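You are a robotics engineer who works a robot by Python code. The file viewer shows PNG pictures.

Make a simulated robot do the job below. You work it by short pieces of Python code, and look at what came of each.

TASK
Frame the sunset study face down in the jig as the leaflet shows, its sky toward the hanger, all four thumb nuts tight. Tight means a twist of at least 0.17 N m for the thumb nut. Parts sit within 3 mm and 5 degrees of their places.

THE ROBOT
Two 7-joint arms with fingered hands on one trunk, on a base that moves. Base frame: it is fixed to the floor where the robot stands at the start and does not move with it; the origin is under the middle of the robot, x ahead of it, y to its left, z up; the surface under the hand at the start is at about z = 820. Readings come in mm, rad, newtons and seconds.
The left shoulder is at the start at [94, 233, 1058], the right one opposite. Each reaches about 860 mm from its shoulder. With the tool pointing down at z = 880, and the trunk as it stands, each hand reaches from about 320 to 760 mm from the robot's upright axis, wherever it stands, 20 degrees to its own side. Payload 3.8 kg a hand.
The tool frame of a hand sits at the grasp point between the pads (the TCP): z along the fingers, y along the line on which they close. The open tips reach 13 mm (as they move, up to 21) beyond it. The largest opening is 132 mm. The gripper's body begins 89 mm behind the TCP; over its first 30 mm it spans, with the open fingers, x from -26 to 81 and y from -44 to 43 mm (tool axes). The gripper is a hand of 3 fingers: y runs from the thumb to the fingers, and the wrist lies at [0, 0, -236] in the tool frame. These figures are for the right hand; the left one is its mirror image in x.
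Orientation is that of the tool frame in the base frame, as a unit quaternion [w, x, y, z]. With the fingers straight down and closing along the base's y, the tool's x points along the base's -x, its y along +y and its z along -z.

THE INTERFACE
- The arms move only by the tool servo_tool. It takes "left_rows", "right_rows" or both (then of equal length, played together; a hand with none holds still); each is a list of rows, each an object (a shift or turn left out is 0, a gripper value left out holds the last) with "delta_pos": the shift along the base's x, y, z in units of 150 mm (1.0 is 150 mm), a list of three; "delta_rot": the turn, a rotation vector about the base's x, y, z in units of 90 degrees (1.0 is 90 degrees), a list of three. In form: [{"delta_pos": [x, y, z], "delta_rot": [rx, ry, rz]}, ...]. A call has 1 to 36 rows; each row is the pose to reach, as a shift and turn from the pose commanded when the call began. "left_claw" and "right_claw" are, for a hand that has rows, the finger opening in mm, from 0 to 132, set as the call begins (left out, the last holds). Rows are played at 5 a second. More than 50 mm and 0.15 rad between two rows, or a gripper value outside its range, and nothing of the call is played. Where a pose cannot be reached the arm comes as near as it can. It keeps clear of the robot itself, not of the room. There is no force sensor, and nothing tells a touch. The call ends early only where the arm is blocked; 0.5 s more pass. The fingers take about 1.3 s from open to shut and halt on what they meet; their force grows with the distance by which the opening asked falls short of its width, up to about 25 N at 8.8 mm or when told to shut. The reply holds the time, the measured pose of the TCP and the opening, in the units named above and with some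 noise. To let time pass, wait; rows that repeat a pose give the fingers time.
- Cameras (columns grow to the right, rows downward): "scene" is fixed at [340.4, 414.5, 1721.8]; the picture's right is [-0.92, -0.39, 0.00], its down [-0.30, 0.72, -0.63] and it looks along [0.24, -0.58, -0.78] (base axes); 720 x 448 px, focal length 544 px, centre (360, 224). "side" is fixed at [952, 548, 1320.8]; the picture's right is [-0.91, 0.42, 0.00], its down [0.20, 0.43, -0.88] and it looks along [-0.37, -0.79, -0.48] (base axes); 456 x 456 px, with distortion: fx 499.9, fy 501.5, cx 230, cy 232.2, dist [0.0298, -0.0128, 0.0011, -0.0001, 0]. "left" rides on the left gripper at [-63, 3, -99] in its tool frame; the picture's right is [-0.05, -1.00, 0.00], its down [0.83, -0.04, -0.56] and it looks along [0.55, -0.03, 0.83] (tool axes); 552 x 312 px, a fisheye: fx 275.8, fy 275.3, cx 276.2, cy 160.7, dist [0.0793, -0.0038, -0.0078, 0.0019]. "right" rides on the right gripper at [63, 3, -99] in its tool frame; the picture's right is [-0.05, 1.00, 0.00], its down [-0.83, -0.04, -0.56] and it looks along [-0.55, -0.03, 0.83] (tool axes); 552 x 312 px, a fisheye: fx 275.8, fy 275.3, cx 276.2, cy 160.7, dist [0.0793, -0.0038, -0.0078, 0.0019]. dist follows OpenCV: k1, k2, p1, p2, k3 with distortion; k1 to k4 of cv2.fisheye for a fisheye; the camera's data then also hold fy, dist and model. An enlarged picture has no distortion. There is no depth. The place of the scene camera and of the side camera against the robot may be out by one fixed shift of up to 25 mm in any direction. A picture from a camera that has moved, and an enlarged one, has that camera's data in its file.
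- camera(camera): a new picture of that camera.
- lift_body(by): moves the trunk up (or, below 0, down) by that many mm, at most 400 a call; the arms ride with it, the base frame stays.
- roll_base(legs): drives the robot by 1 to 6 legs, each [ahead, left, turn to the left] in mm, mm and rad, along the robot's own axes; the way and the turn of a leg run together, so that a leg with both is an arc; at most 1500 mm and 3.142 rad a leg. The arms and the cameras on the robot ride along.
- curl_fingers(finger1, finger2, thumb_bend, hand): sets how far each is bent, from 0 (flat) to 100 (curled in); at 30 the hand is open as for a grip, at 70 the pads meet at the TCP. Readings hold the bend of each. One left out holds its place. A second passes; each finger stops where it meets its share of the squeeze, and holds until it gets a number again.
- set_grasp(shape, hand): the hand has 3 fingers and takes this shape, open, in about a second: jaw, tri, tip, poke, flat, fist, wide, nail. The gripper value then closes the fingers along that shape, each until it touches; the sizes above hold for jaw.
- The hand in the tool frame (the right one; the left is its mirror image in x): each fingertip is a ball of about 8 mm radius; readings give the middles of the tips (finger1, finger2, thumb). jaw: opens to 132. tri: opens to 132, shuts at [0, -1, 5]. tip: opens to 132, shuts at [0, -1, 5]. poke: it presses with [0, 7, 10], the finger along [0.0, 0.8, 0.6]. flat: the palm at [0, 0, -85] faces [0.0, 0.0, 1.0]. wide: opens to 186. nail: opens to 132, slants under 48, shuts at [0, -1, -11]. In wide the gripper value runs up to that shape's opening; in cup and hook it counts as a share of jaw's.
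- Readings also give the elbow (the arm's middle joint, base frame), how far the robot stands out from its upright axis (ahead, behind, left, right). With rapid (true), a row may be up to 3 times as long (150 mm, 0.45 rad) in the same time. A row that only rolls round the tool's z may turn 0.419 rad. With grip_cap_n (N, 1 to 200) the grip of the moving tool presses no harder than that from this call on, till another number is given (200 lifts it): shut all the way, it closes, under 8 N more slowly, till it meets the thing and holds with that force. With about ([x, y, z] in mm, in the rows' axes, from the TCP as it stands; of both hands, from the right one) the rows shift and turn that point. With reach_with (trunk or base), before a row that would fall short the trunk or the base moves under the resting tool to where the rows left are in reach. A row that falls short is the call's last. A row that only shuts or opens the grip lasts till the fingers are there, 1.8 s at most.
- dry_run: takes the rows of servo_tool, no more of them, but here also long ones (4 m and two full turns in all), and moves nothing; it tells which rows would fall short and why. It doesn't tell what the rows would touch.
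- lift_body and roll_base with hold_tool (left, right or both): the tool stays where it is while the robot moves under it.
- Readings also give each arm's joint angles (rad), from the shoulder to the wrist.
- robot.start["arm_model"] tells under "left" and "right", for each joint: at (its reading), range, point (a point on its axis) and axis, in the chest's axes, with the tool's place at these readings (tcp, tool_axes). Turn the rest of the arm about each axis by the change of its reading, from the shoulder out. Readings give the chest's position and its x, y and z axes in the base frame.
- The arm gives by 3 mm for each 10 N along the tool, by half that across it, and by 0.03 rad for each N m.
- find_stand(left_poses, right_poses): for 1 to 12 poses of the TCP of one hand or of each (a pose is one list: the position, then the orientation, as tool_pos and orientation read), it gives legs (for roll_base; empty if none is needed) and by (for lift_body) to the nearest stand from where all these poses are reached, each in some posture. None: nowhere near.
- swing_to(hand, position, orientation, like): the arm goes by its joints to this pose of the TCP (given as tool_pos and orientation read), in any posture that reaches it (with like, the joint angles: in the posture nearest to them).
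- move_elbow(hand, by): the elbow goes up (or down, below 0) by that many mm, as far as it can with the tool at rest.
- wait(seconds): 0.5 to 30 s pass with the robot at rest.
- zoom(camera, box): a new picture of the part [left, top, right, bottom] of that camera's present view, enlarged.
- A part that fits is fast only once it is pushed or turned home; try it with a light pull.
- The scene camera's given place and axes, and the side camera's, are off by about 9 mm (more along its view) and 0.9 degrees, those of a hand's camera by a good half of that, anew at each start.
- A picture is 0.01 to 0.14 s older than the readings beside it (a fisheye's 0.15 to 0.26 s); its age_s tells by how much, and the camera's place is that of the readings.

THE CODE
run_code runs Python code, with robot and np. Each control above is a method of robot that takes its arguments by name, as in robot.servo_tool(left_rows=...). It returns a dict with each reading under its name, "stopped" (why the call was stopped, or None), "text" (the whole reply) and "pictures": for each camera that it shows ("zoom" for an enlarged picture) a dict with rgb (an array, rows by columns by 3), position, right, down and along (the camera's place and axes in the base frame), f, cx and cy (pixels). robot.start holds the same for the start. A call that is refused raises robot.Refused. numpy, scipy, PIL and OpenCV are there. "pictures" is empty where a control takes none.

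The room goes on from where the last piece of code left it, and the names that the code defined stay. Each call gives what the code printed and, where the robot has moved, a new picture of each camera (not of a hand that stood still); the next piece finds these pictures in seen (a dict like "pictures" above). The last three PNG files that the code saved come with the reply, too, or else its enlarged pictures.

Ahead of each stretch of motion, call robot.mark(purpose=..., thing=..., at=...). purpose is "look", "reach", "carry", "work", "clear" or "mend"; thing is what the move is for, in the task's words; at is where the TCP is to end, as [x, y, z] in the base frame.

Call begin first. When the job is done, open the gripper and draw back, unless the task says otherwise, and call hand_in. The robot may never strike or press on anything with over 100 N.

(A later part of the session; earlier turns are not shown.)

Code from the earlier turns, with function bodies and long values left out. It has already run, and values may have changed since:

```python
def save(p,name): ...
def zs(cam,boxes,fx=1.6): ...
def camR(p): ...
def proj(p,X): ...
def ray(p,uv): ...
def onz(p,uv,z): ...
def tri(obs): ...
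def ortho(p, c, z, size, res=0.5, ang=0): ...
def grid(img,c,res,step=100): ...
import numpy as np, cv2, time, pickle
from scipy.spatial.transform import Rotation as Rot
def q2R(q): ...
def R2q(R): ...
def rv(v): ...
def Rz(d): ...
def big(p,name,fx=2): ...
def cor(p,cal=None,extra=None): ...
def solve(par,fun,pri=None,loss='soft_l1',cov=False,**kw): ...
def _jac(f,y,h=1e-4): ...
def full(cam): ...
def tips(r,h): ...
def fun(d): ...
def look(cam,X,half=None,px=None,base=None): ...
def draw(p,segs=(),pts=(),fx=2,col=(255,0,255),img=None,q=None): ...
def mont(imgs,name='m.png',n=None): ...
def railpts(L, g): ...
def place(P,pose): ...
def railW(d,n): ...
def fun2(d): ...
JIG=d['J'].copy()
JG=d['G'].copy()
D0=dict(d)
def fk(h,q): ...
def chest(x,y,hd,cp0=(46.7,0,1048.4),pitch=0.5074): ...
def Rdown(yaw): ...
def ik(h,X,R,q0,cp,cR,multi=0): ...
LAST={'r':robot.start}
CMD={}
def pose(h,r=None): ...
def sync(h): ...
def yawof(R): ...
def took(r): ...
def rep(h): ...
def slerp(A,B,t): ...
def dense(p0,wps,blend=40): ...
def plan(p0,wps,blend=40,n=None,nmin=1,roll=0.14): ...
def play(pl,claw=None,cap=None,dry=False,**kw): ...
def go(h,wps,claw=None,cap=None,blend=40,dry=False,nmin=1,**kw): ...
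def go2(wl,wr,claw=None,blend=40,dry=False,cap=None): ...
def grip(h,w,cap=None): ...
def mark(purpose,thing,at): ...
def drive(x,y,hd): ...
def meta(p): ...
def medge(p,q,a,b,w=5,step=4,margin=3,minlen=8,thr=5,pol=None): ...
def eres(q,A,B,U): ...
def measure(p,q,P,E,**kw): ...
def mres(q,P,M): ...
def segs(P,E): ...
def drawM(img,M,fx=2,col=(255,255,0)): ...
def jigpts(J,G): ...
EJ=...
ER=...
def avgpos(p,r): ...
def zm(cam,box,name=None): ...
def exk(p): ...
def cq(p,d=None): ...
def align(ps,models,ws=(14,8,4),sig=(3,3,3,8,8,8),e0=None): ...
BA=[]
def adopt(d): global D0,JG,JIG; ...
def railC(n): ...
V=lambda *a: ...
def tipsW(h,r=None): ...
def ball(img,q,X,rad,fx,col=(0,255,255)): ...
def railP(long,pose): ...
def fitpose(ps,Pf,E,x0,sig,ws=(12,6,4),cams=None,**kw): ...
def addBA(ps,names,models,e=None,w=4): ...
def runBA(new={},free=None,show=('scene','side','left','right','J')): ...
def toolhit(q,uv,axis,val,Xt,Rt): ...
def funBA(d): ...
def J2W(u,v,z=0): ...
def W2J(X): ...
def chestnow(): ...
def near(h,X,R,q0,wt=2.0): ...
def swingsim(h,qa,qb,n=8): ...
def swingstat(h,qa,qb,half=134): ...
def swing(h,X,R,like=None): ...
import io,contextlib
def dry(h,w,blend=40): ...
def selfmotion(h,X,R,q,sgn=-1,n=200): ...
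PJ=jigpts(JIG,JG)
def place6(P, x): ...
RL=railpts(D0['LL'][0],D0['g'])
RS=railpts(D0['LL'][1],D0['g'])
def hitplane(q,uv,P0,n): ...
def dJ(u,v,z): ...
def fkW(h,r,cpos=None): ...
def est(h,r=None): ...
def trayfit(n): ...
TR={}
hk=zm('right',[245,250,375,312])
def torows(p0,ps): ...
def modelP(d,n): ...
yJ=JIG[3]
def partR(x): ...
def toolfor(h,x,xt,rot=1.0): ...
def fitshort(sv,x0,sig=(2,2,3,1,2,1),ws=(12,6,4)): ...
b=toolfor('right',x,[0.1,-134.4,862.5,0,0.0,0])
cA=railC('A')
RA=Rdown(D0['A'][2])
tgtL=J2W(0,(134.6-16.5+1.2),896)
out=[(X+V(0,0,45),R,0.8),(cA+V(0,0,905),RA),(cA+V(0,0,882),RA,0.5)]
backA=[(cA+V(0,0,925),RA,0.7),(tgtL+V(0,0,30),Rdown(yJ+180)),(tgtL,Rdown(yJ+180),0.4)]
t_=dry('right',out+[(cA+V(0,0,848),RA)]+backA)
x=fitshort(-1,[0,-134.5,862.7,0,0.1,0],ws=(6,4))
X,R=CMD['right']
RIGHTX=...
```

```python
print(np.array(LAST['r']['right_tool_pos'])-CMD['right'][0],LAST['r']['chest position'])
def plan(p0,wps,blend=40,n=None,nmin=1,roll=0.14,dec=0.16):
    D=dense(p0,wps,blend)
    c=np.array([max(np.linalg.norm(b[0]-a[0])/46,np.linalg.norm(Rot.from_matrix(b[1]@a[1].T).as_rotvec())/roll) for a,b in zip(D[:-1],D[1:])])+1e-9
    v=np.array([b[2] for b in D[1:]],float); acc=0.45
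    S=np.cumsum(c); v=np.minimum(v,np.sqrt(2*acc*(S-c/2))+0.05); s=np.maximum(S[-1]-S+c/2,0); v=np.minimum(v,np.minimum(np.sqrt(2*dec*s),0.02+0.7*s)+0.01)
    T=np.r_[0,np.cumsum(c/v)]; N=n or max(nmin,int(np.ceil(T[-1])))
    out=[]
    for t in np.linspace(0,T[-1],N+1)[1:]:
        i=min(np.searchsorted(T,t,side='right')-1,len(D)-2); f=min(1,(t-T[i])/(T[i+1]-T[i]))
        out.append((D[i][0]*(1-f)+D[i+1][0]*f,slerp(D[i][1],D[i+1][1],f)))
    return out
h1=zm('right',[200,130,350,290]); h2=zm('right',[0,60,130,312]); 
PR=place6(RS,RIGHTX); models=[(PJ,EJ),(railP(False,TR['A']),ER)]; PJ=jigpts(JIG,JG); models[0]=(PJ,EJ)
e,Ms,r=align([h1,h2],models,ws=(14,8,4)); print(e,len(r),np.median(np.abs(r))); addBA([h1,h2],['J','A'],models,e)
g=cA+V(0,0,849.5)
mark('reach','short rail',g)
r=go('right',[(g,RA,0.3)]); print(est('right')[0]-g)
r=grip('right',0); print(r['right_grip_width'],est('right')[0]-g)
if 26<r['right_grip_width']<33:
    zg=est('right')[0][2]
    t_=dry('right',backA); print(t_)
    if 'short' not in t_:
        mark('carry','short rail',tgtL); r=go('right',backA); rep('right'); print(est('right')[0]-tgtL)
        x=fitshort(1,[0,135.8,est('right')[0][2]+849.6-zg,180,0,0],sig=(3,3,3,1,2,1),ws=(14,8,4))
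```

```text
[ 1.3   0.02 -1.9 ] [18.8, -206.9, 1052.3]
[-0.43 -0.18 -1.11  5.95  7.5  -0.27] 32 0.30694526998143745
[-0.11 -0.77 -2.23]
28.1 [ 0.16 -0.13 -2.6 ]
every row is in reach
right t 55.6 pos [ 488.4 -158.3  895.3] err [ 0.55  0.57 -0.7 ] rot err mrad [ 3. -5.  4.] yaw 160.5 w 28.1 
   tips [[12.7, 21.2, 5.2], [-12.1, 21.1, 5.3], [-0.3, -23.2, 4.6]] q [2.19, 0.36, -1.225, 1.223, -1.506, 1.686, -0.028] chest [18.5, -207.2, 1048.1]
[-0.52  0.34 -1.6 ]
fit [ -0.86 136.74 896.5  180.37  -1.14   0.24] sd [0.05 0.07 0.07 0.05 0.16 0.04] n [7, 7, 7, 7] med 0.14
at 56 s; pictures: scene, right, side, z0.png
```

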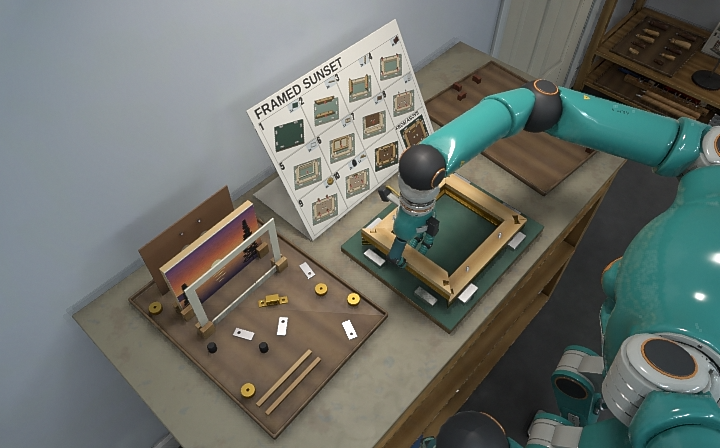

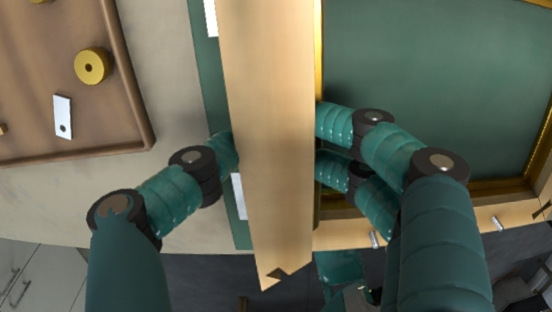

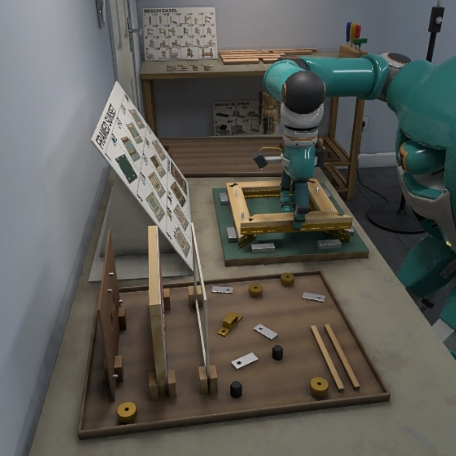

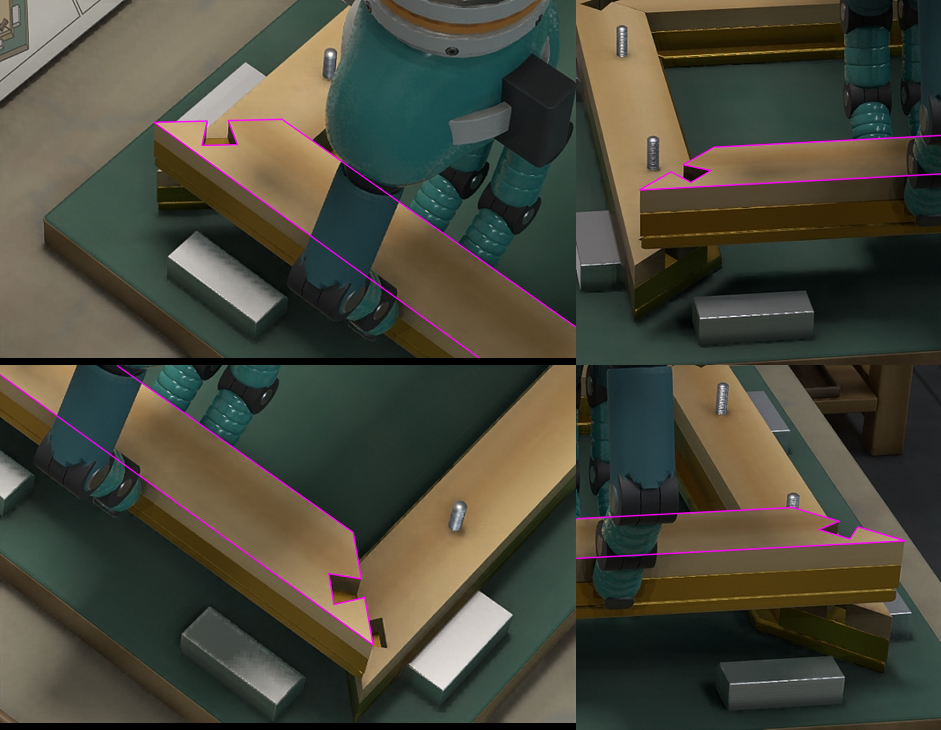

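```python
BA[:]=[b for b in BA if not (b[0]['cam']=='right' and b[0]['sid']==h1['sid'])]
h1=zm('right',[0,20,170,200]); h2=zm('right',[300,150,552,280]); h3=zm('right',[180,0,260,100]); h4=zm('right',[190,150,280,260])
PN=modelP(D0,'NEAR'); PF=modelP(D0,'FAR'); models=[(PJ,EJ),(PN,ER),(PF,ER)]
e,Ms,r=align([h2,h3,h4],models,ws=(14,8,4)); print(e,len(r),np.median(np.abs(r))); addBA([h2,h3,h4],['J','NEAR','FAR'],models,e)
W=[toolfor('right',x,t)+(s,) for t,s in (([0,135.9,890,180,0,0],0.15),([0,135.6,877,180,0,0],0.12),([0,134.6,872,180,0,0],0.08),([0,134.5,862.6,180,0,0],0.08))]
mark('carry','short rail',W[-1][0])
r=go('right',W,blend=2); print(est('right')[0]-CMD['right'][0])
x=fitshort(1,[0,134.5,862.8,180,0,0],ws=(8,4))
```

```text
[-1.43 -1.03  1.69 -4.56  1.36 -2.02] 34 0.3722612031712299
[-1.  -0.  -0.9]
fit [ -0.19 134.   863.07 179.68  -0.12  -0.11] sd [0.06 0.07 0.09 0.05 0.18 0.05] n [7, 7, 7, 6] med 0.28
at 57 s; pictures: scene, right, side, z0.png
```

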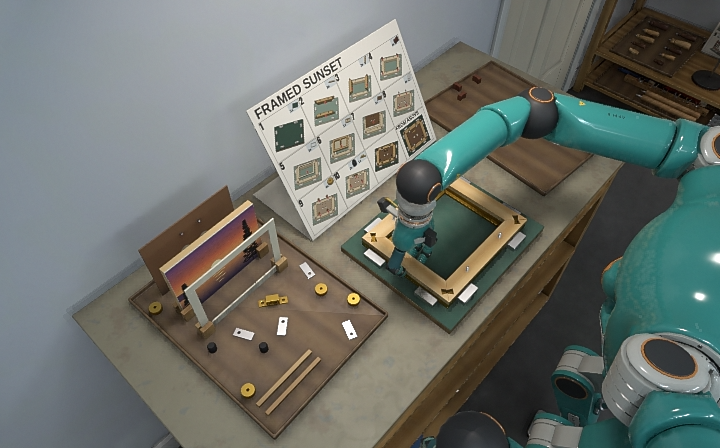

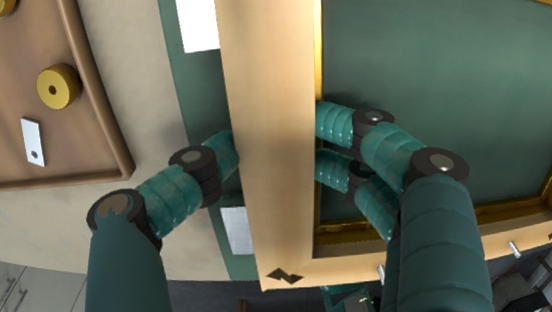

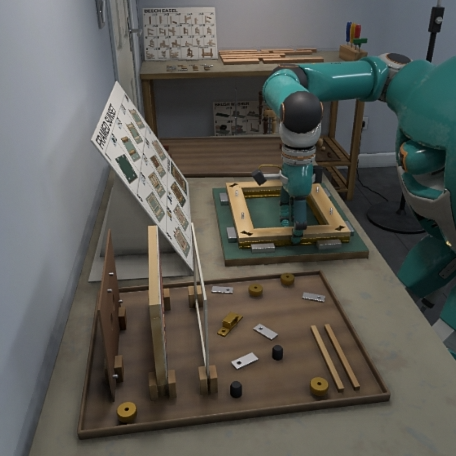

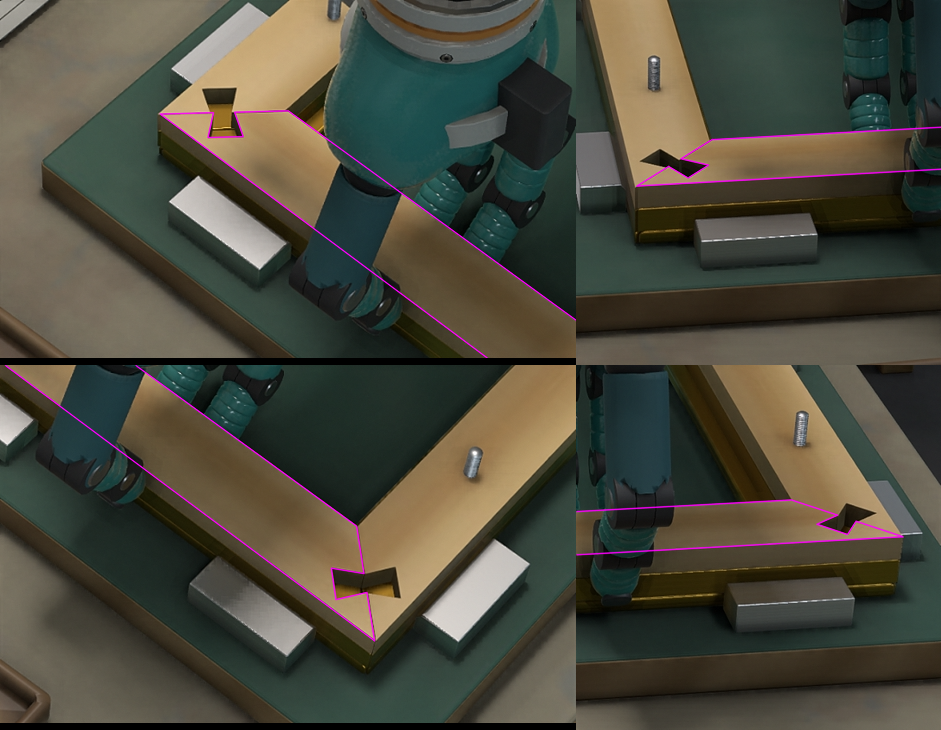

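```python
EN=[('mo+','bo+'),('bo+','bi+'),('bi+','mi+'),('mo-','bo-'),('bo-','bi-'),('bi-','mi-'),('o+','o-'),('i+','i-')]
FR_={'F':(RL,[109.5,0,862.7,90]),'N':(RL,[-109.5,0,862.7,-90]),'R':(RS,[0,-134.2,862.7,0]),'L':(RS,[0,134.2,862.7,180])}
CORN={'FL':(('F','+'),('L','-')),'FR':(('F','-'),('R','+')),'NL':(('N','-'),('L','+')),'NR':(('N','+'),('R','-'))}
def framefit(show=True):
    ps=[]
    for su in (1,-1):
        for sv in (1,-1): ps+=[look('scene',J2W(su*88,sv*113,862),px=37),look('side',J2W(su*88,sv*113,862),px=38)]
    out={}
    for n,(P,x0) in FR_.items():
        with contextlib.redirect_stdout(io.StringIO()): x,Ms=fitpose(ps,lambda x:place6(P,np.r_[x,0,0]),EN,x0,[1.5,1.5,.15,.6],ws=(5,3))
        out[n]=x; print(n,x,sum(len(m) for m in Ms))
    PK={}
    for c,((a,ea),(b,eb)) in CORN.items():
        Pa=place6(FR_[a][0],np.r_[out[a],0,0]);Pb=place6(FR_[b][0],np.r_[out[b],0,0])
        ma=W2J((Pa['mo'+ea]+Pa['mi'+ea])/2);mb=W2J((Pb['mo'+eb]+Pb['mi'+eb])/2); t=np.r_[np.sign(ma[:2]),0]/2**.5
        PK[c]=(ma+mb)/2; print(c,PK[c],'offset along mitre %.2f'%((ma-mb)@t),'gap %.2f'%((ma-mb)@(t*V(1,-1,0))))
    if show:
        S_=sum([segs(place6(FR_[n][0],np.r_[out[n],0,0]),EN) for n in out],[]); mont([draw(p,S_,fx=1)[80:370,200:520] for p in ps[::2]],'z0.png')
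    return out,PK
FX,PK=framefit()
```

```text
F [109.62   0.18 862.81  90.01] 15
N [-109.59    0.29  862.72  -90.01] 17
R [  -0.02 -133.65  862.76    0.15] 13
L [ -0.3  133.93 862.94 179.81] 20
FL [ 92.69 117.49 862.88] offset along mitre 1.09 gap 0.23
FR [  92.85 -117.2   862.78] offset along mitre 0.80 gap 0.16
NL [-93.03 117.84 862.83] offset along mitre 0.22 gap 0.07
NR [ -92.9  -117.39  862.74] offset along mitre 0.28 gap 0.45
at 57 s; pictures: z0.png
```

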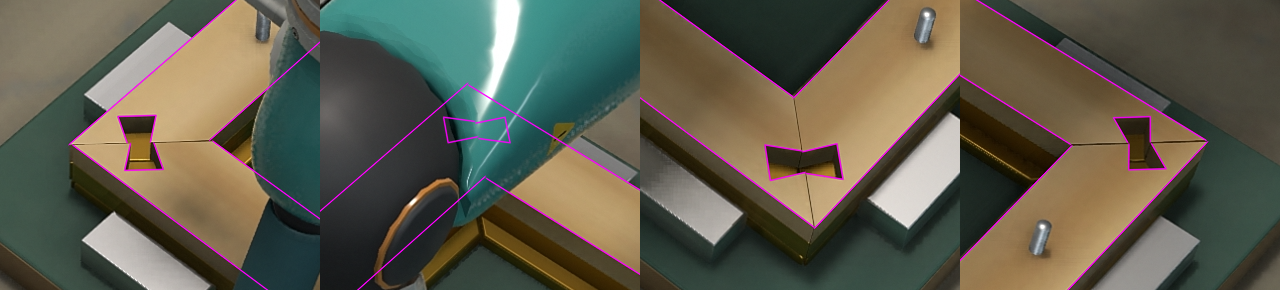

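```python
X,R=CMD['right']; mark('work','short rail',X+dJ(0.2,1.1,0))
r=go('right',[(X+dJ(0.2,1.1,0),Rz(0.25)@R,0.1)],nmin=2)
FX,PK=framefit(False)
def keypts(g):
    l,b,m,H=g; P={}
    for e,s in (('+',1),('-',-1)):
        for f,t in (('a',1),('b',-1)): P[f+e]=V(s*l,t*b,0); P[f+e+'_']=V(s*l,t*b,-H)
    P['a0']=V(0,m,0);P['b0']=V(0,-m,0);P['a0_']=V(0,m,-H);P['b0_']=V(0,-m,-H); return P
EK=[('a+','b+'),('a-','b-'),('a+','a0'),('a0','a-'),('b+','b0'),('b0','b-')]
EKV=[(k,k+'_') for k in ('a+','b+','a-','b-')]; EKB=[(a+'_',b+'_') for a,b in EK]
ks=zm('scene',[445,70,491,108]); ks4=look('scene',[222,-660,835],px=37)
mont([draw(hk,fx=2)[380:900,100:1050],draw(ks,fx=1.6)[:520,100:900]],'z0.png'); save(draw(ks4,fx=1.5)[200:480,380:700],'z1.png')
```

```text
F [109.6    0.13 862.79  89.99] 16
N [-109.59    0.29  862.72  -90.01] 17
R [  -0.02 -133.65  862.76    0.15] 13
L [  0.4  134.46 862.84 179.85] 20
FL [ 93.05 117.76 862.81] offset along mitre 0.14 gap 0.20
FR [  92.83 -117.23  862.77] offset along mitre 0.80 gap 0.08
NL [-92.67 118.08 862.78] offset along mitre 0.39 gap 0.90
NR [ -92.9  -117.39  862.74] offset along mitre 0.29 gap 0.45
at 58 s; pictures: scene, side, z0.png, z1.png
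```

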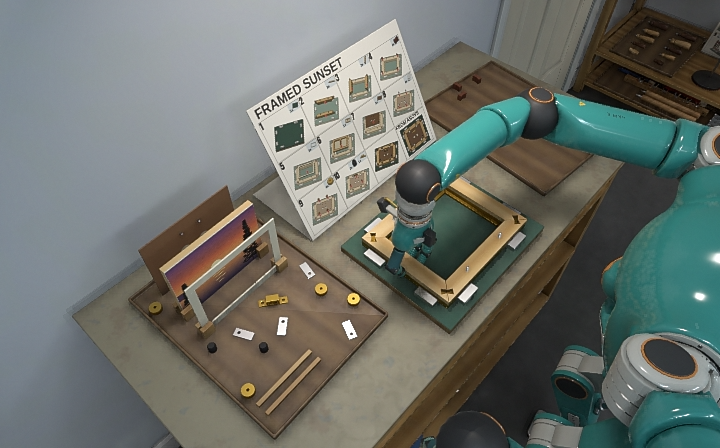

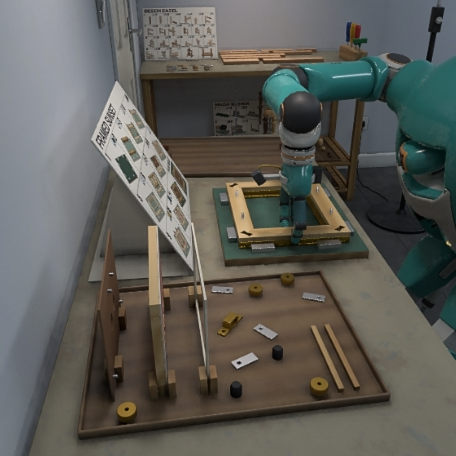

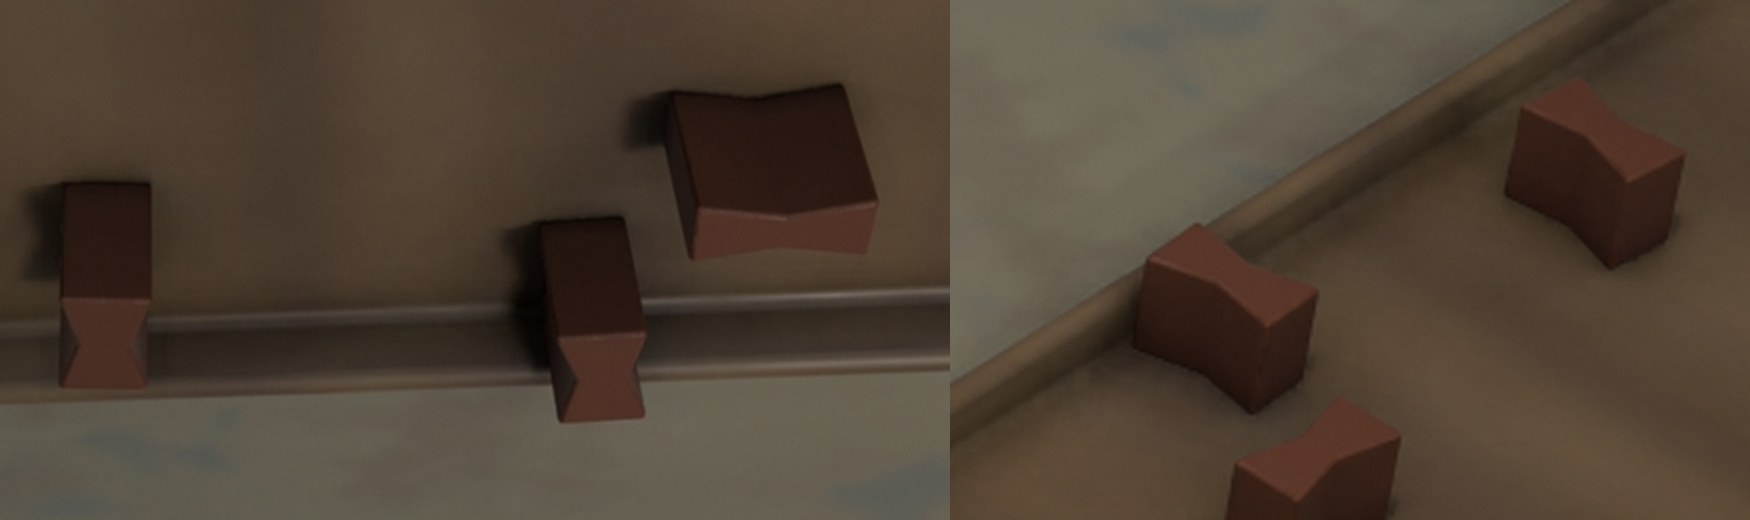

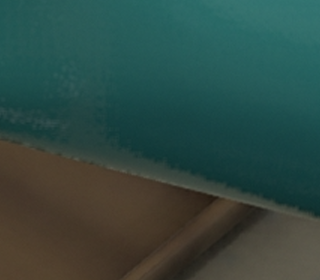

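```python
oK=[(hk,2,V(100,380),'k3',{'b-':(61,298),'a-':(151,298),'b+':(60,387),'a+':(147,386),'b0':(79,344),'a0':(131,344),'b-_':(63,183),'a-_':(151,183)}),
(hk,2,V(100,380),'k2',{'b-':(551,337),'a-':(646,333),'b+':(560,422),'a+':(645,417),'b0':(577,380),'a0':(631,378),'b-_':(541,221),'a-_':(624,217)}),
(hk,2,V(100,380),'k1',{'a-':(697,207),'a+':(878,202),'b-':(692,260),'b+':(867,253),'a0':(786,217),'b0':(781,246),'a-_':(672,92),'a+_':(842,85)}),
(ks,1.6,V(-850,0),'k3',{'b+':(1579,78),'b-':(1685,153),'a-':(1629,180),'a+':(1522,105),'a0':(1588,136),'a+_':(1506,193),'a-_':(1611,267),'b-_':(1667,239)}),
(ks,1.6,V(-850,0),'k2',{'b+':(1199,223),'b-':(1318,291),'a-':(1267,326),'a+':(1149,259),'a+_':(1134,346),'a-_':(1253,413),'b-_':(1302,378)}),
(ks,1.6,V(-850,0),'k1',{'b-':(1340,398),'a-':(1401,434),'a+':(1298,501),'b+':(1236,464),'a0':(1336,461)})]
def fK(d):
    r=[]
    for p,s,o,n,ob in oK:
        P=place(keypts(d['g']),np.r_[d[n][:2],d['z'],d[n][2]]); q=cor(p,None,d['e']) if p['cam']=='right' else cq(p)
        r.append((proj(q,[P[k] for k in ob])*s-o-np.array(list(ob.values()))).ravel()/1.5)
    return np.concatenate(r)
dK,sd=solve({'g':[10.7,6,3.5,17],'z':[842],'k1':[545,-722,68],'k2':[566,-754,-22],'k3':[528,-805,-28],'e':np.zeros(6)},fK,{'e':(0,[1,1,1,3,3,3])},cov=True)
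for k in dK: print(k,dK[k],sd[k])
print(np.round(fK(dK),1))
```

```text
g [10.74  5.63  3.32 15.21] [0.05 0.05 0.09 0.09]
z [838.7] [0.85]
k1 [ 544.99 -733.18   65.4 ] [0.22 1.07 0.41]
k2 [ 567.02 -765.64  -21.82] [0.22 1.14 0.36]
k3 [ 528.1  -818.61  -30.02] [0.19 1.22 0.35]
e [-0.21  0.58 -0.23  1.51 -1.74  1.38] [0.85 0.56 0.81 1.93 2.32 1.48]
[-0.1  0.4 -0.5  1.1  0.5 -1.  -0.5  0.3 -0.2 -0.5 -0.5 -0.1  1.3 -0.1 -0.5  0.6  4.8  0.7  0.3 -0.3  0.  -0.6 -0.3 -0.7 -0.1 -0.4 -2.2 -1.2 -0.7  1.3  0.2
  0.2  0.8  1.3  0.1 -0.1 -0.4 -0.3 -0.  -0.2  0.1 -0.6 -0.1 -0.   0.1  0.6  0.9  0.4  0.1 -0.8  0.6 -1.1  0.1  0.4  0.3  0.5 -0.5  0.7 -0.8  0.6 -0.4  1.2
 -0.1  0.4 -0.5 -0.2  0.4 -0.4  1.  -0.1 -0.7 -0.8 -0.6  0.1 -0.4  0.8  0.2  0.5 -0.4 -1.   0.1  0.5  0.4  0.2  0.4 -1.   0.9 -0.7]
at 58 s; pictures: none, as the robot has not moved
```

```python
X,R=CMD['right']; R180=Rdown(yJ+180)
k3=np.r_[528.1,-817.5,0]; Rk3=Rdown(150)
w1=[(X+V(0,0,36),R,0.8),(J2W(0,-118.5,897),R180),(J2W(0,-119,863.5),R180,0.35),(J2W(0,-126.3,862.5),R180,0.06)]
w2=[(J2W(0,-121,866),R180,0.3),(J2W(0,-121,905),R180),(k3+V(0,0,900),Rk3),(k3+V(0,0,872),Rk3,0.5)]
t_=dry('right',w1+w2,blend=25); print(t_)
if 'short' not in t_:
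    mark('clear','short rail',X); grip('right',46)
    mark('work','short rail',w1[-1][0]); r=go('right',w1,blend=25); print(W2J(est('right')[0]),r['right_grip_width'])
    FX,PK=framefit()
```

```text
every row is in reach
[   0.63 -127.16  863.  ] 46.7
F [109.6   0.2 862.8  90. ] 20
N [-109.59    0.29  862.7   -90.01] 20
R [  -0.04 -134.65  862.72   -0.04] 20
L [  0.38 134.72 862.79 179.98] 20
FL [ 93.05 118.03 862.79] offset along mitre -0.17 gap 0.44
FR [  92.85 -117.84  862.76] offset along mitre -0.17 gap 1.05
NL [-92.66 118.1  862.74] offset along mitre 0.36 gap 0.95
NR [ -92.89 -117.74  862.71] offset along mitre -0.18 gap 0.98
at 62 s; pictures: scene, right, side, z0.png
```

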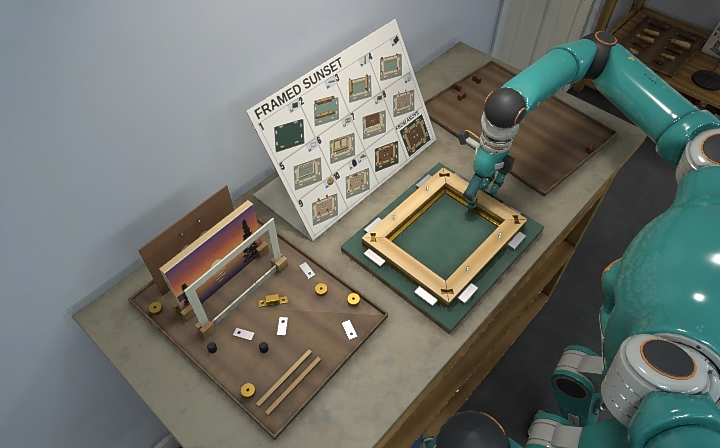

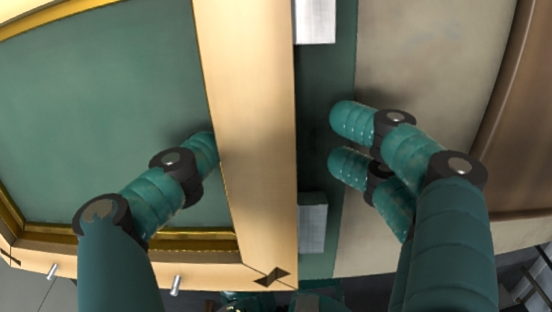

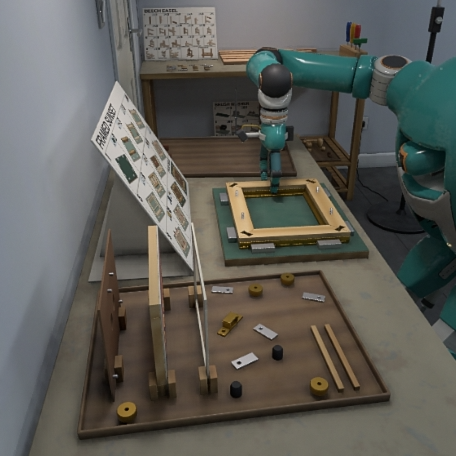

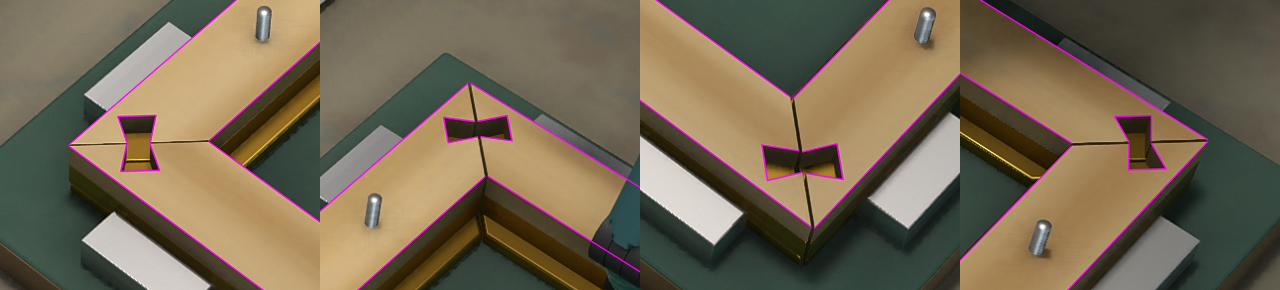

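```python
h1=zm('right',[20,180,330,300]); h2=zm('right',[285,0,380,100]); h3=zm('right',[285,170,380,280]); h4=zm('right',[0,0,150,80])
models=[(PJ,EJ),(PN,ER),(PF,ER)]
e,Ms,r=align([h1,h2,h3,h4],models,ws=(14,8,4)); print(e,len(r),np.median(np.abs(r))); addBA([h1,h2,h3,h4],['J','NEAR','FAR'],models,e)
ks4=look('scene',[222,-660,835],px=37); big(ks4,'z1.png',1.2)
mark('clear','short rail',J2W(0,-121,905))
w2=[(J2W(0,-121,866),R180,0.3),(J2W(0,-121,900),R180)]
mark('reach','corner key',k3+V(0,0,868))
r=go('right',w2,blend=10)
r=go('right',[(k3+V(-10,25,898),Rk3),(k3+V(0,0,868),Rk3,0.5)],claw=22,blend=25); rep('right')
hk2=zm('right',[170,90,400,290]); big(hk2,'z0.png',1.6)
```

```text
[-0.83 -0.23 -0.68  1.92 -1.04 -0.64] 50 0.21156722256442229
right t 66.8 pos [ 528.2 -817.6  866.8] err [ 0.1 -0.1 -1.2] rot err mrad [-1. -2.  4.] yaw 150.2 w 21.2 
   tips [[12.1, 19.4, 5.0], [-12.3, 19.0, 4.8], [0.1, -19.6, 4.0]] q [1.944, 1.047, -1.197, 0.234, -1.634, 1.655, -1.569] chest [17.6, -208.0, 1050.0]
at 67 s; pictures: scene, right, side, z1.png, z0.png
```

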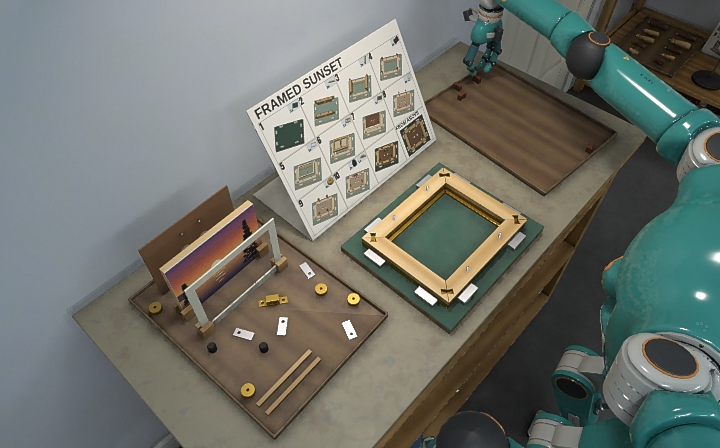

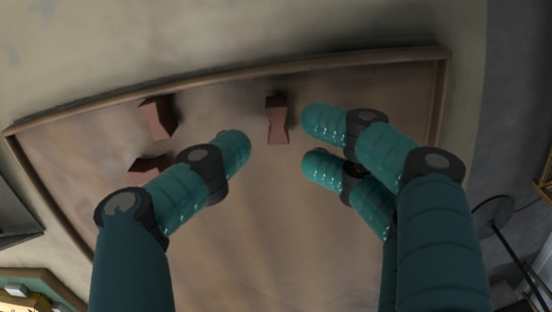

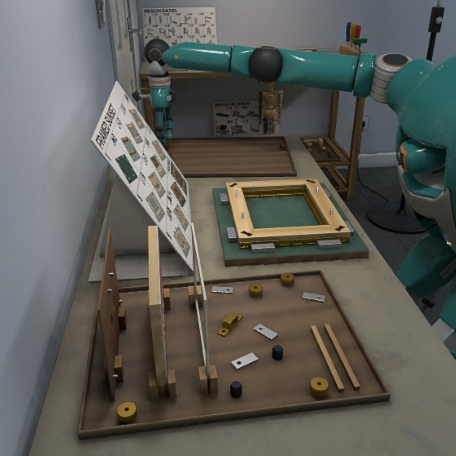

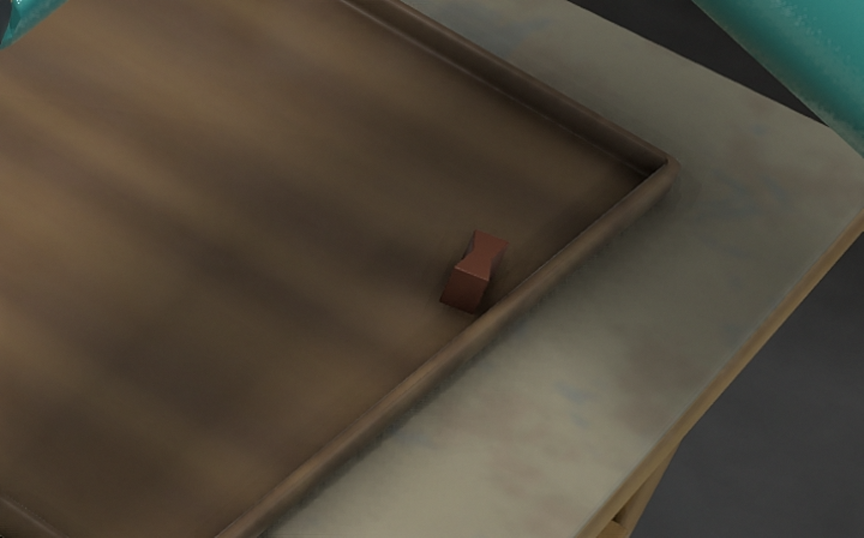

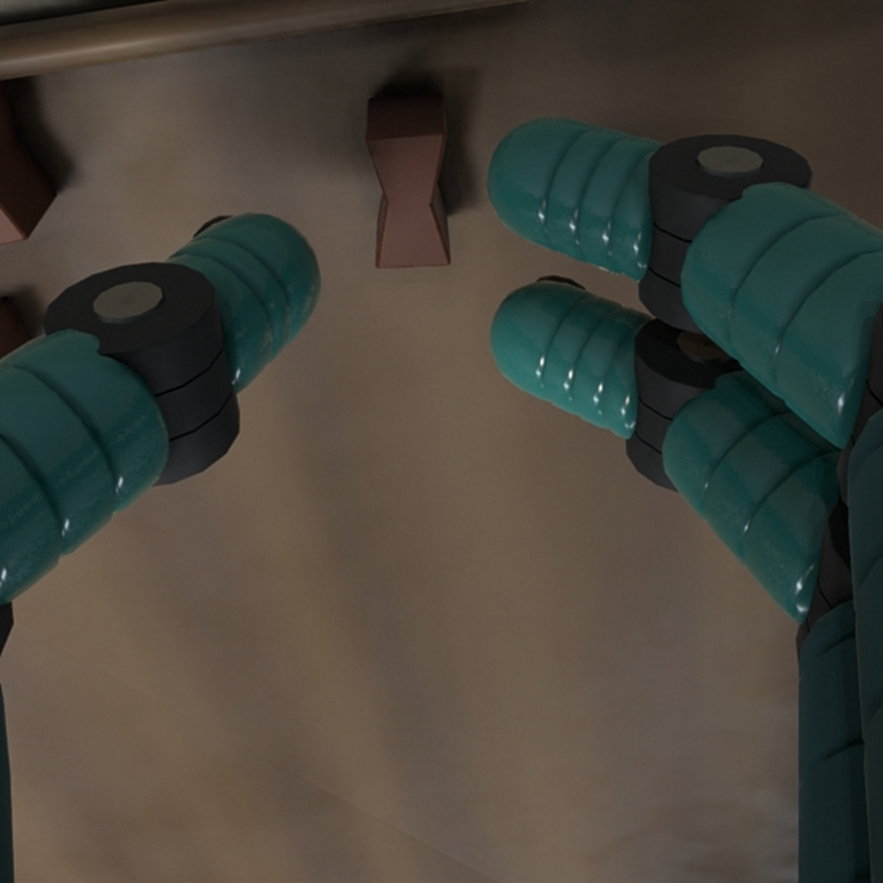

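```python
KG=V(10.75,5.65,3.3,15.3); KP=keypts(KG)
hk3=zm('right',[245,85,310,150]); hk4=zm('right',[115,80,195,185]); ks=zm('scene',[445,70,491,108]); hk5=zm('right',[100,40,330,130])
q=cq(hk2)
ob={'b+':(365,139),'a+':(447,134),'b-':(375,267),'a-':(450,265),'b0':(385,200),'a0':(434,199),'b+_':(370,98),'a+_':(441,94)}
oK2=[(hk2,1.6,V(0,0),'k3',ob),(ks,1.6,V(-850,0),'k3',{'b-':(1685,153),'a-':(1629,180),'a+':(1522,105),'a0':(1588,136),'a+_':(1506,193),'a-_':(1611,267),'b-_':(1667,239)})]
print({k:onz(q,V(*u)/1.6,839.5)[:2] for k,u in ob.items()})
# a/b sides as seen from the far side are swapped
oK2[0]=(hk2,1.6,V(0,0),'k3',{k.replace('a','x').replace('b','a').replace('x','b'):u for k,u in ob.items()})
def fK2(d):
    r=[]
    for p,s,o,n,ob in oK2+[o for o in oK if o[3]=='k3' and o[0]['cam']=='right']:
        P=place(keypts(d['g']),np.r_[d[n][:2],d['z'],d[n][2]]); q=cor(p,None,d['e' if p is hk2 else 'e2']) if p['cam']=='right' else cq(p)
        r.append((proj(q,[P[k] for k in ob])*s-o-np.array(list(ob.values()))).ravel()/1.5)
    return np.concatenate(r)
d2_,sd=solve({'g':KG,'z':[839.5],'k3':[528,-817,-30],'e':np.zeros(6),'e2':np.zeros(6)},fK2,{'e':(0,[.8,.8,.8,2,2,2]),'e2':(0,[.8,.8,.8,2,2,2])},cov=True)
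for k in d2_: print(k,d2_[k],sd[k])
P=place(keypts(d2_['g']),np.r_[d2_['k3'][:2],d2_['z'],d2_['k3'][2]])
mont([draw(hk3,segs(P,EK+EKB),q=cor(hk3,None,d2_['e']),fx=1),draw(hk5,fx=1),draw(ks,segs(P,EK),fx=1)],'z0.png')
```

```text
{'b+': array([ 538.02, -817.53]), 'a+': array([ 532.2, -827.7]), 'b-': array([ 519.78, -806.79]), 'a-': array([ 513.67, -816.68]), 'b0': array([ 528.45, -814.52]), 'a0': array([ 524.58, -820.68]), 'b+_': array([ 542.63, -821.58]), 'a+_': array([ 537.67, -830.13])}
g [10.71  5.66  3.42 15.14] [0.08 0.06 0.11 0.14]
z [839.84] [0.44]
k3 [ 527.82 -817.19  -30.21] [0.13 0.61 0.31]
e [-0.9  -0.97 -0.08  0.74 -0.72 -0.41] [0.5  0.57 0.7  1.92 1.91 1.96]
e2 [ 0.14  0.56 -0.12 -0.71  0.46  0.51] [0.57 0.57 0.73 1.6  1.75 1.89]
at 67 s; pictures: z0.png
```

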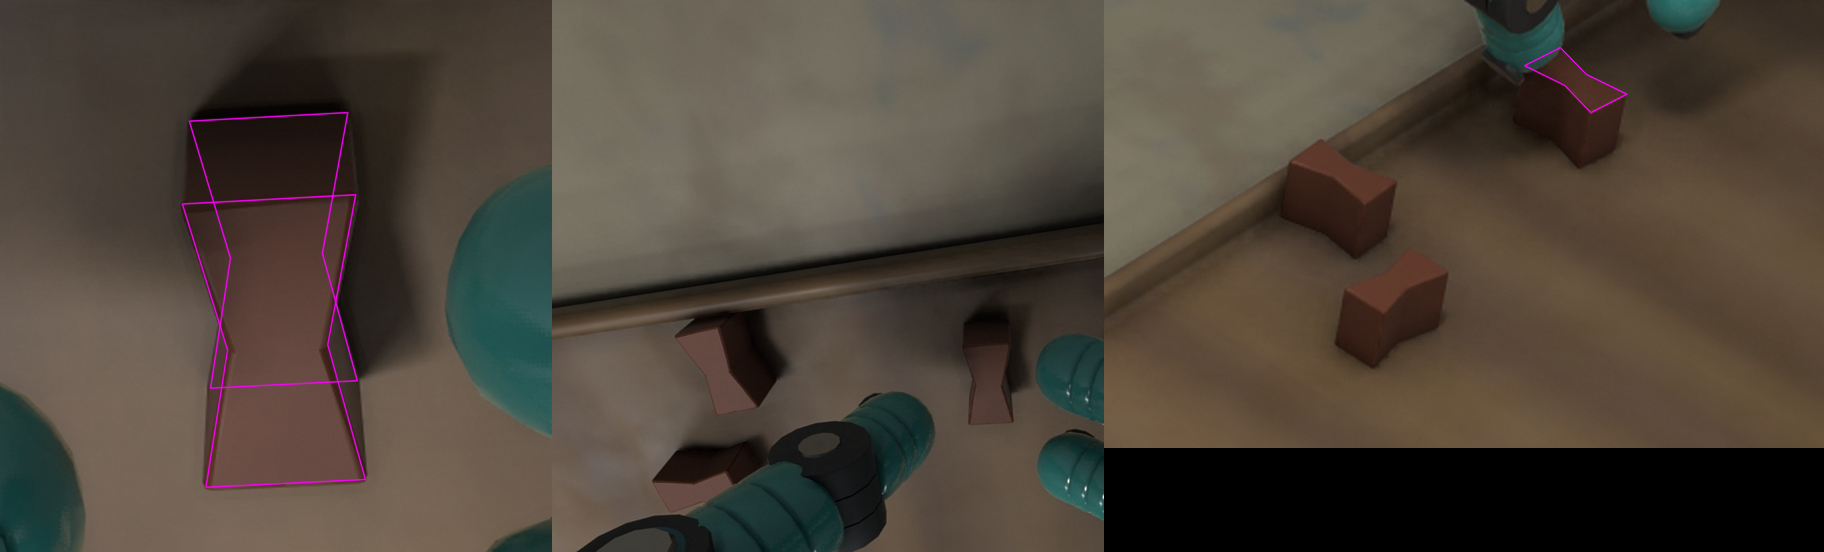

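```python
Xt,Rt=hk2['tool']; q=cor(hk2)
print(Xt,CMD['right'][0],est('right')[0],fkW('right',LAST['r'])[0])
for nm,uv,z in (('f1',(547,176),5),('f2',(543,333),4.8),('th',(263,268),4.0)): print(nm,toolhit(q,V(*uv)/1.6,2,z,Xt,Rt))
q2=cor(hk2,None,d2_['e']); Kc=np.r_[d2_['k3'][:2],d2_['z']]
Kt=Rt.T@(q['position']+camR(q).T@(camR(q2)@(Kc-q2['position']))-Xt); print('key in tool',Kt)
im=draw(hk2,fx=1.4)
for T in LAST['r']['right_fingertips']: ball(im,q,Xt+Rt@V(*T),8,1.4)
save(im[50:450,100:700],'z0.png')
```

```text
[ 527.57 -817.64  866.54] [ 528.1 -817.5  868. ] [ 529.74 -816.36  864.56] [ 528.79 -817.82  866.08]
f1 [12.02 17.76  5.  ]
f2 [-10.89  17.67   4.8 ]
th [  2.02 -18.15   4.  ]
key in tool [-1.05  0.46 26.18]
at 67 s; pictures: z0.png
```

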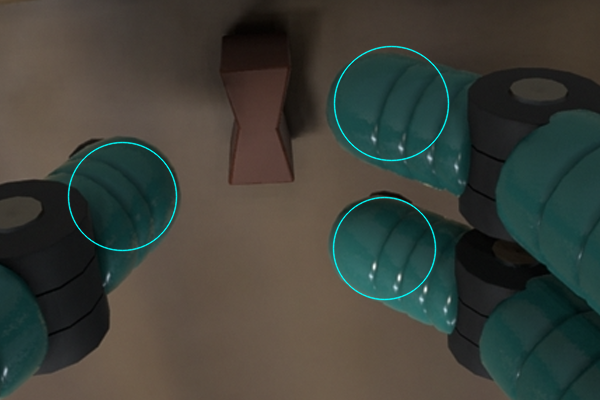

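```python
KG=V(10.75,5.7,3.4,15.2); KP=keypts(KG)
X,R=CMD['right']; g=X+R@V(-1.3,0.4,24.6)
mark('reach','corner key',g)
r=go('right',[(g,Rz(-0.4)@R,0.2)]); rep('right')
def intool(p,Pf,E,x0,sig,ws=(20,10,5),thr=3):
    "fit a part in the tool frame; x = xyz, yaw, rx, ry with the part's z up = tool -z"
    Xt,Rt=p['tool']; q=cor(p)
    def P(x):
        R=Rt@Rz(x[3])@np.diag([1.,-1,-1])@rv([np.radians(x[4]),np.radians(x[5]),0]); return dict(zip(Pf,np.array(list(Pf.values()))@R.T+Xt+Rt@x[:3]))
    x,Ms=fitpose([p],P,E,x0,sig,ws=ws,cams=[q],thr=thr); return x,P(x),q
h=zm('right',[235,90,320,175]); zt=h['tool'][0][2]-839.8; print('key top in tool z',zt)
x,P,q=intool(h,KP,EK,[0,0,zt,0,0,0],[2,2,.6,2,.3,.3])
im=draw(h,segs(P,EK),q=q,fx=1.2); save(im,'z0.png')
```

```text
right t 67.9 pos [ 527.9 -817.8  842.5] err [ 1.13 -0.6  -0.9 ] rot err mrad [-2.  1.  0.] yaw 149.6 w 21.2 
   tips [[12.1, 19.4, 5.0], [-12.3, 19.0, 4.8], [0.1, -19.6, 4.0]] q [1.901, 1.107, -1.276, 0.363, -1.527, 1.611, -1.494] chest [18.4, -206.9, 1047.7]
key top in tool z 3.5810294338264157
fit [-0.53 -0.51  4.22 -1.29  0.01 -0.09] sd [0.24 0.03 0.47 0.16 0.3  0.27] n [6] med 0.19
at 68 s; pictures: scene, right, side, z0.png
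```

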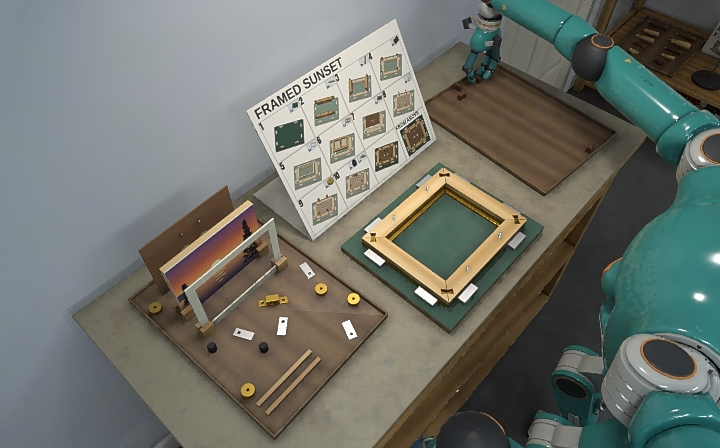

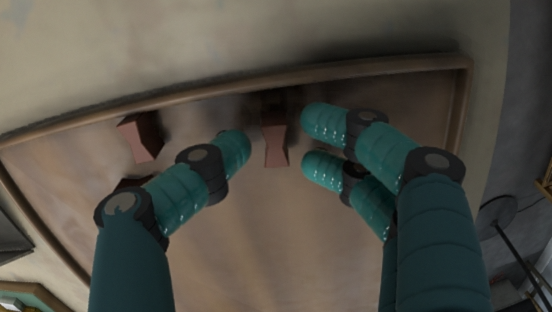

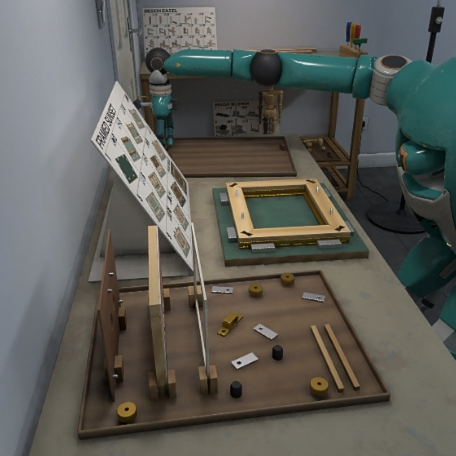

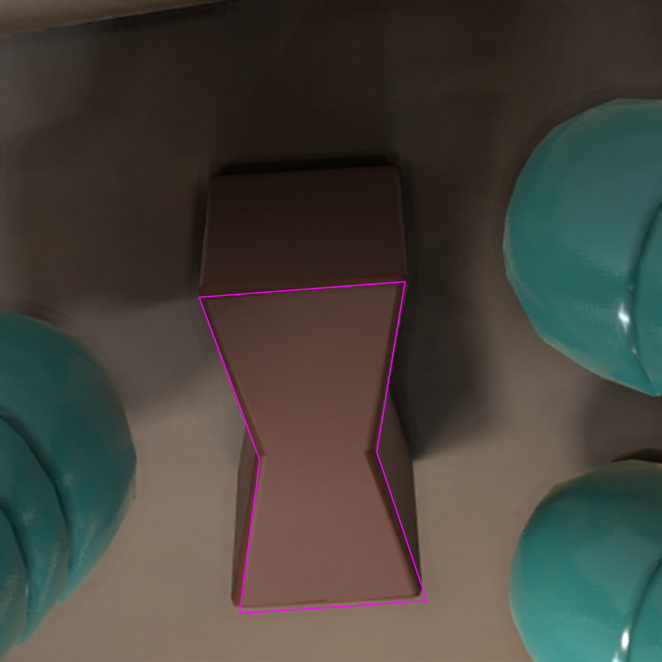

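```python
X,R=CMD['right']
r=go('right',[(X+R@V(-0.6,-0.3,2.3),R,0.1)]); r=grip('right',0,cap=12); rep('right')
h=zm('right',[235,90,320,175]); zt=h['tool'][0][2]-839.8; print('key top in tool z',zt)
x,P,q=intool(h,KP,EK,[0,0,zt,0,0,0],[2,2,.6,2,.3,.3])
im=draw(h,segs(P,EK),q=q,fx=1.2); save(im,'z0.png')
```

```text
right t 69.9 pos [ 526.6 -817.9  841.9] err [ 0.19 -1.27  0.8 ] rot err mrad [-2.  1.  0.] yaw 149.6 w 6.0 
   tips [[12.0, 11.1, 5.5], [-11.6, 12.6, 5.8], [0.1, -9.8, 4.4]] q [1.89, 1.121, -1.272, 0.398, -1.524, 1.604, -1.475] chest [18.4, -206.9, 1047.7]
key top in tool z 1.8310294338264157
fit [-1.35  0.04  2.34 -4.18  0.01 -0.01] sd [0.17 0.02 0.27 0.14 0.3  0.23] n [6] med 0.37
at 70 s; pictures: scene, right, side, z0.png
```

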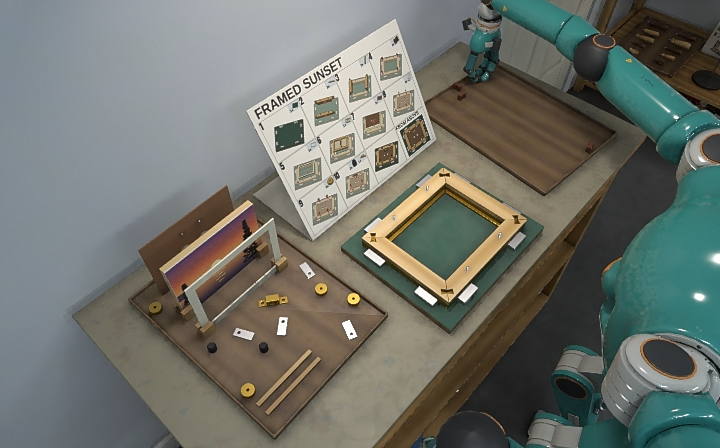

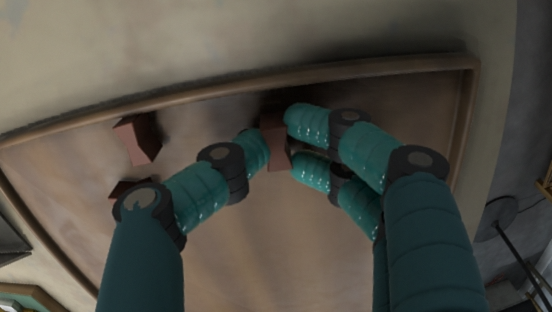

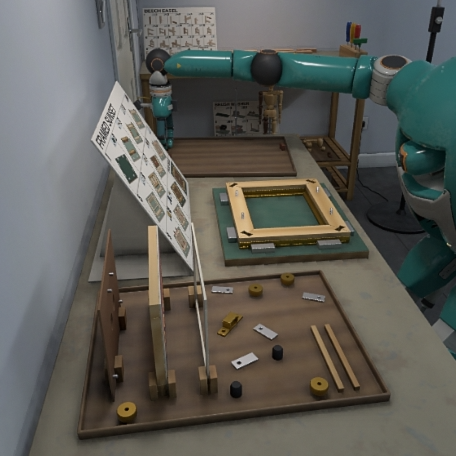

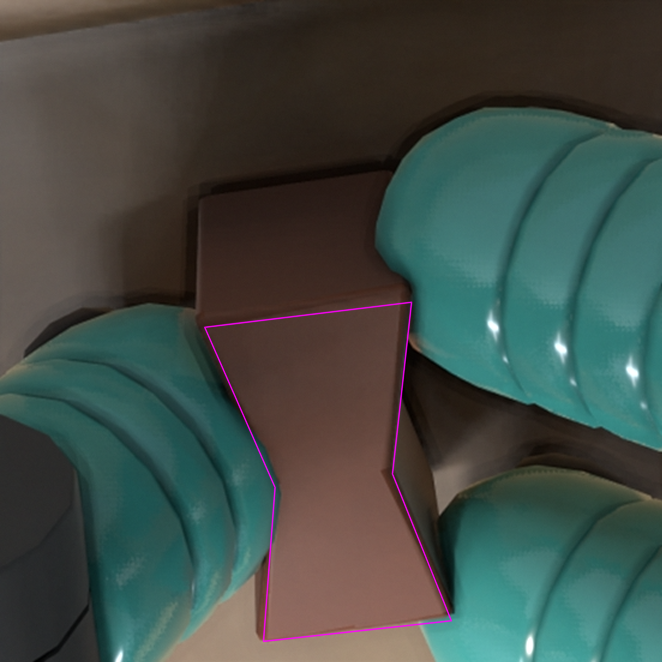

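```python
def toolat(xk,Xw,yaw):
    "tool pose that puts a part (xk = pose in the tool, upright) at Xw with base yaw 'yaw' of the hand line"
    R=Rdown(yaw+xk[3]); return np.array(Xw)-R@xk[:3],R
xk=x.copy(); X,R=CMD['right']
T,Rt_=toolat(xk,J2W(*PK['NR'][:2],882.5),yJ+135)
w=[(X+V(0,0,35),R,0.5),(J2W(60,-330,915),Rdown(135)),(T+V(0,0,25),Rt_),(T,Rt_,0.4)]
t_=dry('right',w); print(t_)
if 'short' not in t_:
    mark('carry','corner key',T); r=go('right',w); rep('right')
    c=J2W(*PK['NR'][:2],870)
    h=zm('right',[230,75,325,180]); s=look('scene',c,px=37); dd=look('side',c,px=38)
    mont([draw(h,fx=1.4),draw(s,fx=2.6)[200:972,600:1250]],'z0.png'); save(draw(dd,fx=2.6)[300:900,250:950],'z1.png')
```

```text
every row is in reach
right t 73.9 pos [ 321.6 -352.   884.3] err [ 0.43  0.1  -0.54] rot err mrad [ 4. -1.  3.] yaw 111.3 w 5.9 
   tips [[12.0, 11.1, 5.5], [-11.6, 12.6, 5.8], [0.4, -8.7, 3.6]] q [2.032, 1.089, -1.168, 2.288, -1.356, 1.604, 1.154] chest [18.5, -207.0, 1047.7]
at 74 s; pictures: scene, right, side, z0.png, z1.png
```

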